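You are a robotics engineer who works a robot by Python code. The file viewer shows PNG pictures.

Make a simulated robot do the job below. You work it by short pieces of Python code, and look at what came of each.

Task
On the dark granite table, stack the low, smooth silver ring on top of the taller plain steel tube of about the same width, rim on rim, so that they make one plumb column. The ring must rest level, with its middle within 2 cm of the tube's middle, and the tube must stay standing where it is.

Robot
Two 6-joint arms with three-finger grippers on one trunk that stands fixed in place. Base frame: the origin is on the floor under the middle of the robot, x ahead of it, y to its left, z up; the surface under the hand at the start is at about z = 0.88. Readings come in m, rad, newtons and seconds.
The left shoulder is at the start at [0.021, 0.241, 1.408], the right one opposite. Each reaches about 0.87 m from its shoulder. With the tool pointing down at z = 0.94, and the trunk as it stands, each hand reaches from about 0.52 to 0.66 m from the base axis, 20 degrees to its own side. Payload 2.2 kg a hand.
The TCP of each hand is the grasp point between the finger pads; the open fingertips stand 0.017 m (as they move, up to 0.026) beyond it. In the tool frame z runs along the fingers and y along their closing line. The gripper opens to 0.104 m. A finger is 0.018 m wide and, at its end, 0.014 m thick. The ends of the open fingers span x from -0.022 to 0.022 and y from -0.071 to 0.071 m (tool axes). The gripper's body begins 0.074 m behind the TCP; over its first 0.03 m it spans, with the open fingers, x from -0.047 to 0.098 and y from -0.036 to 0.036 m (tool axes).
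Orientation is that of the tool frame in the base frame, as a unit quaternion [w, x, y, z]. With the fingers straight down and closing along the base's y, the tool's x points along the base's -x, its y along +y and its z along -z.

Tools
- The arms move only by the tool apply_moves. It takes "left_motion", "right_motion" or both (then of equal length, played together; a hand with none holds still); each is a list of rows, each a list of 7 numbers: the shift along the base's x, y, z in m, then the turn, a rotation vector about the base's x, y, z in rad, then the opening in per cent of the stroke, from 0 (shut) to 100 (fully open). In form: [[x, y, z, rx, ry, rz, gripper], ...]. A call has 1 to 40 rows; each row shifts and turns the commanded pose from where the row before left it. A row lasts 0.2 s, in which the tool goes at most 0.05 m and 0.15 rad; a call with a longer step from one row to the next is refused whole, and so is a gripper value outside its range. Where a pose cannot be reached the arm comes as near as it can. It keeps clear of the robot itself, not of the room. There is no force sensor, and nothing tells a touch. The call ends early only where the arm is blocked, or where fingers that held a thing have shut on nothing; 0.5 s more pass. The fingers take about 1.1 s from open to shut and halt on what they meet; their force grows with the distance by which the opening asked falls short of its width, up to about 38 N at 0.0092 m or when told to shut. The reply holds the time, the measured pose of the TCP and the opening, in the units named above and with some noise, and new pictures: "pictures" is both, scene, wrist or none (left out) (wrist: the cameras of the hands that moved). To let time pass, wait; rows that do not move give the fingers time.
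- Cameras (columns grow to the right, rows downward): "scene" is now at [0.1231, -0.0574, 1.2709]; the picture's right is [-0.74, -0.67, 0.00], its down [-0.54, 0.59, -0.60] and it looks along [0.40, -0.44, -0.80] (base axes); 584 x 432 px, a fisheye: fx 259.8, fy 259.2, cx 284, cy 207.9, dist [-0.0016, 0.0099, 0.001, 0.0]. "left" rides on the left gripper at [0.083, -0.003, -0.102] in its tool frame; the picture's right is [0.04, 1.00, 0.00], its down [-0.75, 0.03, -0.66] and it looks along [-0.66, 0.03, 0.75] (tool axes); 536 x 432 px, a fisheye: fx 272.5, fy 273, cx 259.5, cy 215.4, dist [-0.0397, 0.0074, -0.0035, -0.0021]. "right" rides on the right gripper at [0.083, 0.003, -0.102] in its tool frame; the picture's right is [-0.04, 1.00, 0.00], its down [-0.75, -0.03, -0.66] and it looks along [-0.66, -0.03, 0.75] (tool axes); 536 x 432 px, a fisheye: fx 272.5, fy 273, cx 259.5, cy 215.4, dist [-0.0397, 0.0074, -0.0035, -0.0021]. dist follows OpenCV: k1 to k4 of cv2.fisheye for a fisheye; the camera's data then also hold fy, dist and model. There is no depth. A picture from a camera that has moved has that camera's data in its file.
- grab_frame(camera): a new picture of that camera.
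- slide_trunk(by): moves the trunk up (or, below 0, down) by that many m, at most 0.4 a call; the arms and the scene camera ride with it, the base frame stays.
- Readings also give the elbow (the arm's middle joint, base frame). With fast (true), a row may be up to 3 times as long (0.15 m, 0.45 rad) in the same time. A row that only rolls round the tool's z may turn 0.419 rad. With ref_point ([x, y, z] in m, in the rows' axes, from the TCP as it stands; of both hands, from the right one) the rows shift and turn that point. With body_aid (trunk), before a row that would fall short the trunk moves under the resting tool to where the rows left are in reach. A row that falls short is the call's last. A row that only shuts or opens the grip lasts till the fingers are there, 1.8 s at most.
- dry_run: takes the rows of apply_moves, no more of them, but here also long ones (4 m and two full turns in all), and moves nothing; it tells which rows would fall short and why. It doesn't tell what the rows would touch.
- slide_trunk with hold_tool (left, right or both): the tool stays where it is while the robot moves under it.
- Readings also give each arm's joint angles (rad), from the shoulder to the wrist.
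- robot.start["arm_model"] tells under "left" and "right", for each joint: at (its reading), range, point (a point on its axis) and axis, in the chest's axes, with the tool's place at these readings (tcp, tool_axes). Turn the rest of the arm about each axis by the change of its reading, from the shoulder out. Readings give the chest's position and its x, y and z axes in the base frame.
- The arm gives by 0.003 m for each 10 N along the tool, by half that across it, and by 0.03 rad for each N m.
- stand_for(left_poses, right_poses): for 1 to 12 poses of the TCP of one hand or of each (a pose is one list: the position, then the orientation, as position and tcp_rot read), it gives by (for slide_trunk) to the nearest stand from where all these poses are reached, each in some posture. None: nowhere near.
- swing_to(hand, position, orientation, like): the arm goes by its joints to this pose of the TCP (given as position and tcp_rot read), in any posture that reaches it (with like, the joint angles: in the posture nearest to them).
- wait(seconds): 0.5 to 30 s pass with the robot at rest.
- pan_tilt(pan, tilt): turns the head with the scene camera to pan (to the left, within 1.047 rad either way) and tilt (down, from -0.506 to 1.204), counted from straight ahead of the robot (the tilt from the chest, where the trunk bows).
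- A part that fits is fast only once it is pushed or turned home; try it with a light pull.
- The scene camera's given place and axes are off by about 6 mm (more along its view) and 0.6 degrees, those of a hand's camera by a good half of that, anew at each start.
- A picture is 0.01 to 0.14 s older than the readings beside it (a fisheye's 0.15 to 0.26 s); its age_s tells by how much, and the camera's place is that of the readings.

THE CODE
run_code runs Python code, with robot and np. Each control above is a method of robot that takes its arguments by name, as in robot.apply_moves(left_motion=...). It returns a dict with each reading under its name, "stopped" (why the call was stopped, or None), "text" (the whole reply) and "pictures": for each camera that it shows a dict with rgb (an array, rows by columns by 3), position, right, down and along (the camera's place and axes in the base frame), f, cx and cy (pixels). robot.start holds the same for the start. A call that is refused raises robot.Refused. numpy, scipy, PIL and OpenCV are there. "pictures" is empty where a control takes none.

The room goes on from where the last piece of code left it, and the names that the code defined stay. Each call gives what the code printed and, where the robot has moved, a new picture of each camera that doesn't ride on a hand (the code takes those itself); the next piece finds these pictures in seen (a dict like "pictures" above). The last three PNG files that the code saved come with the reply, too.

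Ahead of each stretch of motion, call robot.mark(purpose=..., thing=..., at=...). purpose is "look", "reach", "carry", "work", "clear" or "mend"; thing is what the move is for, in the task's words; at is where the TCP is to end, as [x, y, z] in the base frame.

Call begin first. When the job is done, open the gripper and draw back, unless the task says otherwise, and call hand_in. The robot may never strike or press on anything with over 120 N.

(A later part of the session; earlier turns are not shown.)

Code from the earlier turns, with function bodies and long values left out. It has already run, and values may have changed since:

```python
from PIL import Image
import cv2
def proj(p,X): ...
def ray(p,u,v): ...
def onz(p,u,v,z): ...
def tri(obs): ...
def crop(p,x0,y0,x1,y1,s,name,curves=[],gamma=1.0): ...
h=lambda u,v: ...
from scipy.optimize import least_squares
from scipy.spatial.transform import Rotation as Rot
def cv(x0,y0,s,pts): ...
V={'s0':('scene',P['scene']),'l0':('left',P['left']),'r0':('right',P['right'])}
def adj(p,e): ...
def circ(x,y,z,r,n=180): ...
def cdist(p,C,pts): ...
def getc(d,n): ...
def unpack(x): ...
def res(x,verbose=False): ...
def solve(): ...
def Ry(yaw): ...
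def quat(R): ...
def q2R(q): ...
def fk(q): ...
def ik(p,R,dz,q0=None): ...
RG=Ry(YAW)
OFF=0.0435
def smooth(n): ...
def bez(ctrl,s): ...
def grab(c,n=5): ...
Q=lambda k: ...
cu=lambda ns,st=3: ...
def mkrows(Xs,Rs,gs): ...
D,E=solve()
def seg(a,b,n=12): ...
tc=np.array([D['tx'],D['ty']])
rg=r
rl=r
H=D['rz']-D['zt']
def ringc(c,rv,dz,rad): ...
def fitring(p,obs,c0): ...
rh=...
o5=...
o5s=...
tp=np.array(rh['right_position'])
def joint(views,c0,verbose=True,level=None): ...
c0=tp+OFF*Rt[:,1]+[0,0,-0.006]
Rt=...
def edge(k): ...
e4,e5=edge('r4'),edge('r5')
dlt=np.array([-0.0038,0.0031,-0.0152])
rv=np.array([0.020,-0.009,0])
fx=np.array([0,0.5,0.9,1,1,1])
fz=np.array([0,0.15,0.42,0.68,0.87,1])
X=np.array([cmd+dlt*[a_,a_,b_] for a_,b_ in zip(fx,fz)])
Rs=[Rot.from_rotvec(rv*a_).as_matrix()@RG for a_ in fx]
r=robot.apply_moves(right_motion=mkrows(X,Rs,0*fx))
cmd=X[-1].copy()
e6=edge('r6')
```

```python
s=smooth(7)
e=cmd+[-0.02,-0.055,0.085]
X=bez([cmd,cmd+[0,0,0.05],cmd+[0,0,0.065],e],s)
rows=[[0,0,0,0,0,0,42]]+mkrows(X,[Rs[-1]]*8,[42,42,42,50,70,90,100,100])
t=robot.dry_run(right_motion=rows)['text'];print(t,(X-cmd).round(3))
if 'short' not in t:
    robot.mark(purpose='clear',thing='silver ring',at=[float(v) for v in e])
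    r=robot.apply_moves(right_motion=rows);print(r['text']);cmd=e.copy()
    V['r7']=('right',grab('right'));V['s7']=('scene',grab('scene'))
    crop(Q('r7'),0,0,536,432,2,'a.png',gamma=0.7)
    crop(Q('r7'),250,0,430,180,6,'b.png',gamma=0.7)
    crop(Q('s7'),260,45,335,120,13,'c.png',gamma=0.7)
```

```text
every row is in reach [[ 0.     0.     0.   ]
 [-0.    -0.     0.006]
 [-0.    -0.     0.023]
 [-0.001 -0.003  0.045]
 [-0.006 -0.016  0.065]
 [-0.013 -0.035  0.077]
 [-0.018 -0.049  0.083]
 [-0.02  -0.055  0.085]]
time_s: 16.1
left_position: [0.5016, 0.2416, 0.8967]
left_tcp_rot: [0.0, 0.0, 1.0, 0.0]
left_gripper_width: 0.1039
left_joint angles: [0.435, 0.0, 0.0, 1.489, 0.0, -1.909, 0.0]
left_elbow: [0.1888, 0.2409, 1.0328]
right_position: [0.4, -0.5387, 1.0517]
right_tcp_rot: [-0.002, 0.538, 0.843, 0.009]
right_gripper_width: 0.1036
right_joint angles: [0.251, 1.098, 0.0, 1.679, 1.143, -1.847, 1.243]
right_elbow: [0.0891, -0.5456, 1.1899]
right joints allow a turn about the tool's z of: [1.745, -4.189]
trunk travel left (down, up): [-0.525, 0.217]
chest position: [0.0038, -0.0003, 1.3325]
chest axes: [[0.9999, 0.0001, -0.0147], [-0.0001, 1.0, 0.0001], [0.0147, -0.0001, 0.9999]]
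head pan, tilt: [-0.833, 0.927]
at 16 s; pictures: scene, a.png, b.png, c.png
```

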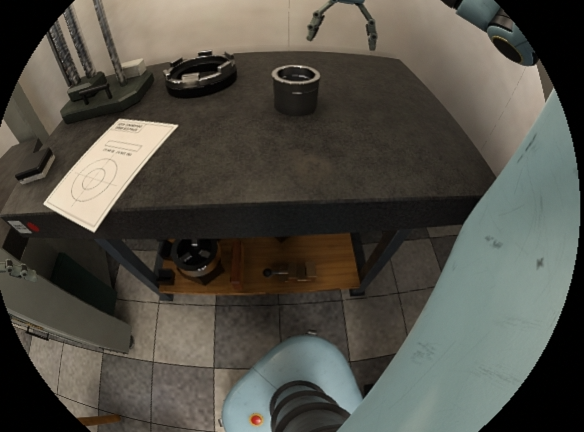

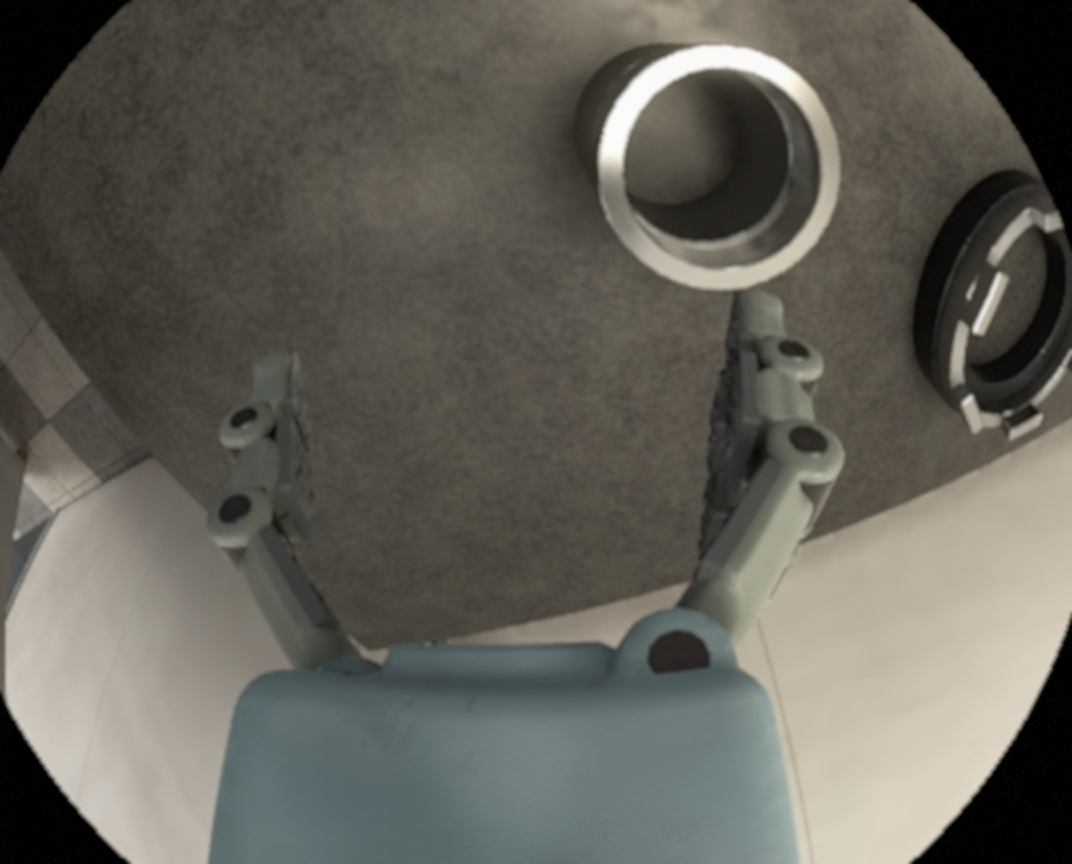

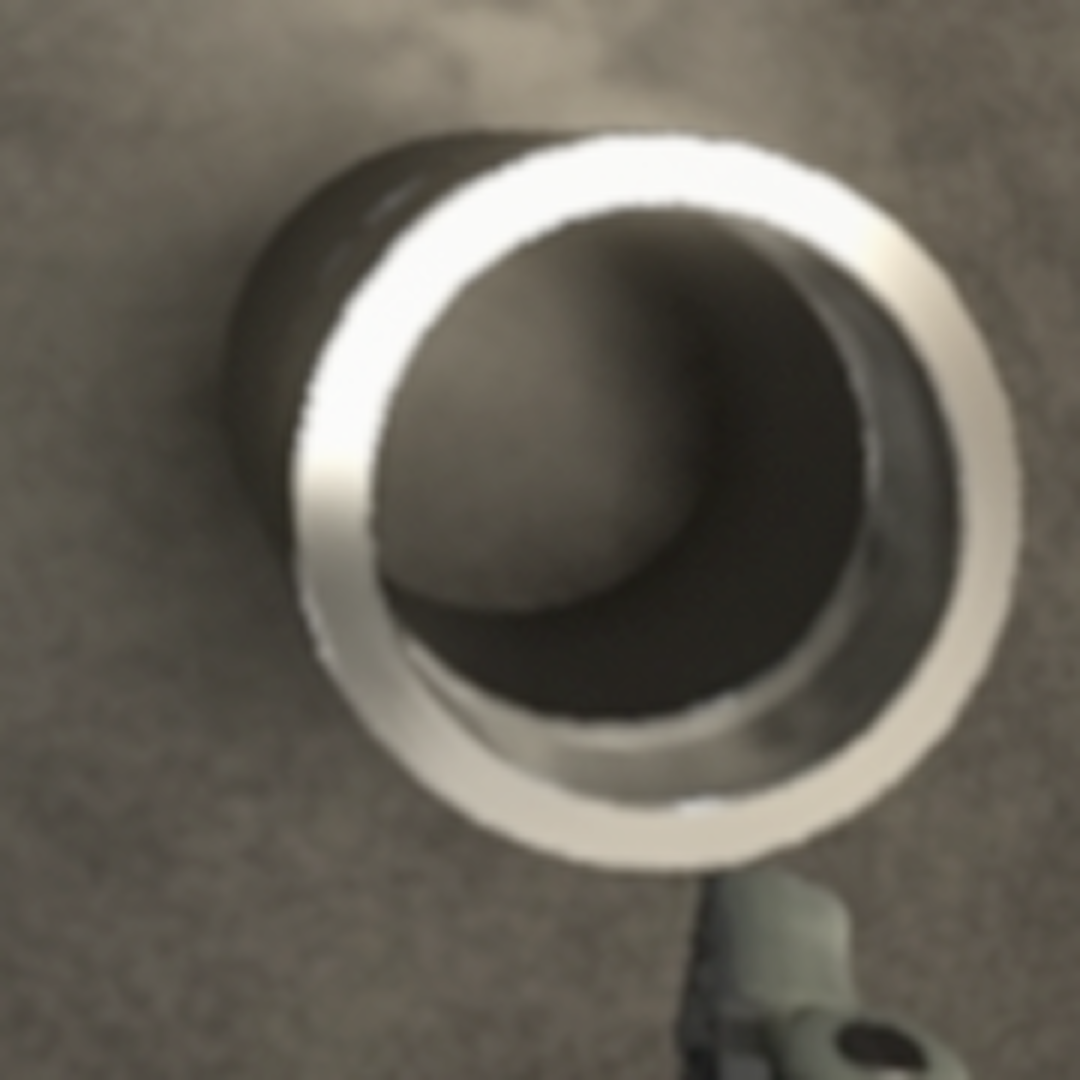

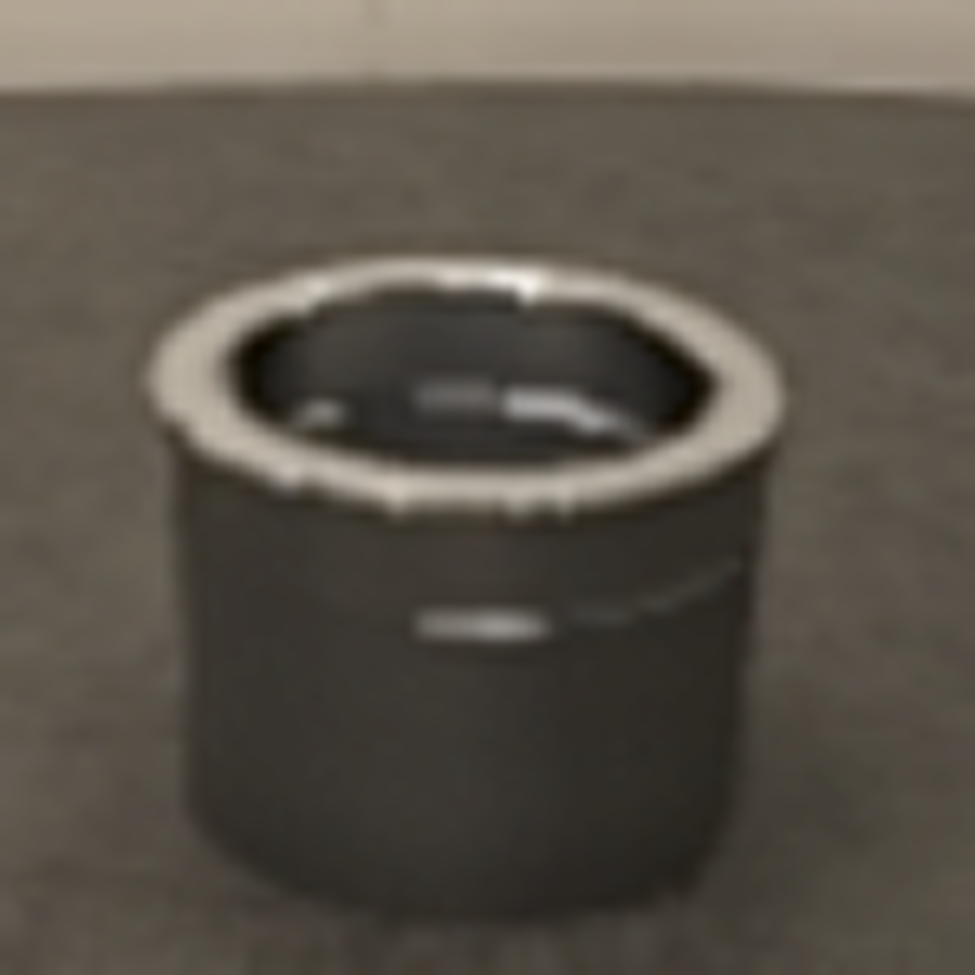

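```python
o7=[('ro',cv(250,0,6,[(660,133),(800,167),(930,258),(1000,390),(1021,510),(990,665),(890,797),(770,857),(660,872),(500,835),(380,738),(310,620),(293,480),(325,335),(410,222),(530,152)])),
    ('ri',cv(250,0,6,[(660,205),(780,232),(880,302),(940,400),(960,510),(930,635),(860,735),(760,792),(650,805),(530,777),(430,690),(373,520),(400,360),(470,268),(560,220)])),
    ('ti',cv(250,0,6,[(820,310),(866,460),(840,580),(770,675),(620,720),(500,698),(430,655)])),
    ('tb',cv(250,0,6,[(480,131),(350,170),(265,255),(226,370)])),
    ('tbi',cv(250,0,6,[(400,585),(500,612),(600,592),(675,530)]))]
joint([('r7',o7)],np.r_[tc,0.96])
d=np.abs(V['s7'][1]['rgb'].astype(int)-V['s1'][1]['rgb']).astype(np.uint8)
Image.fromarray(cv2.resize(np.clip(d.astype(int)*3,0,255).astype(np.uint8),None,fx=2,fy=2)).save('a.png')
```

```text
r7 ro -0.33 0.37
r7 ri 0.41 0.44
r7 ti -0.01 0.49
r7 tb 0.09 0.18
r7 tbi -0.05 0.34
[ 4.626e-01 -4.730e-01  9.596e-01 -2.430e-02 -3.380e-02  4.613e-01
 -4.726e-01 -1.000e-03  0.000e+00 -3.000e-04  2.000e-04  0.000e+00
  0.000e+00  0.000e+00] 
  tube top - ring bottom [-0.002  0.001 -0.001]
at 16 s; pictures: a.png
```

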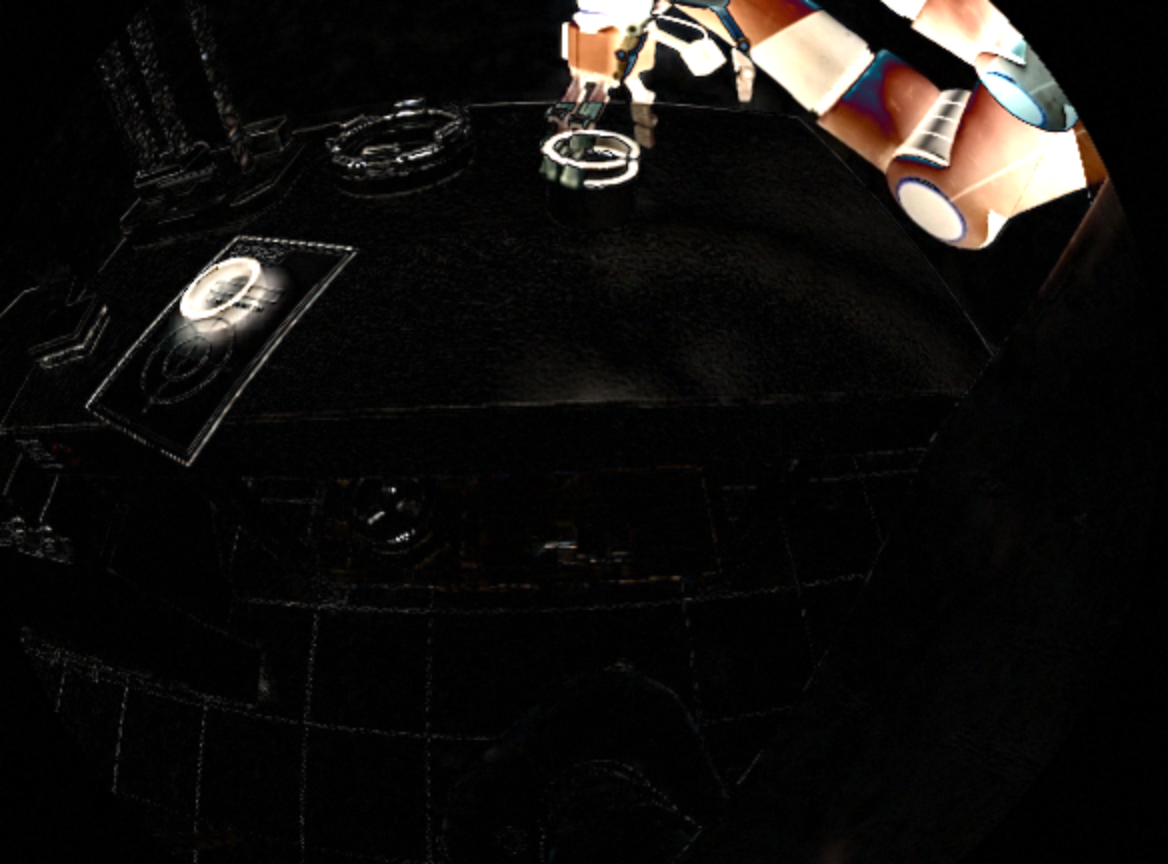

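Request:
hand_in()

```text
Handed in.
```

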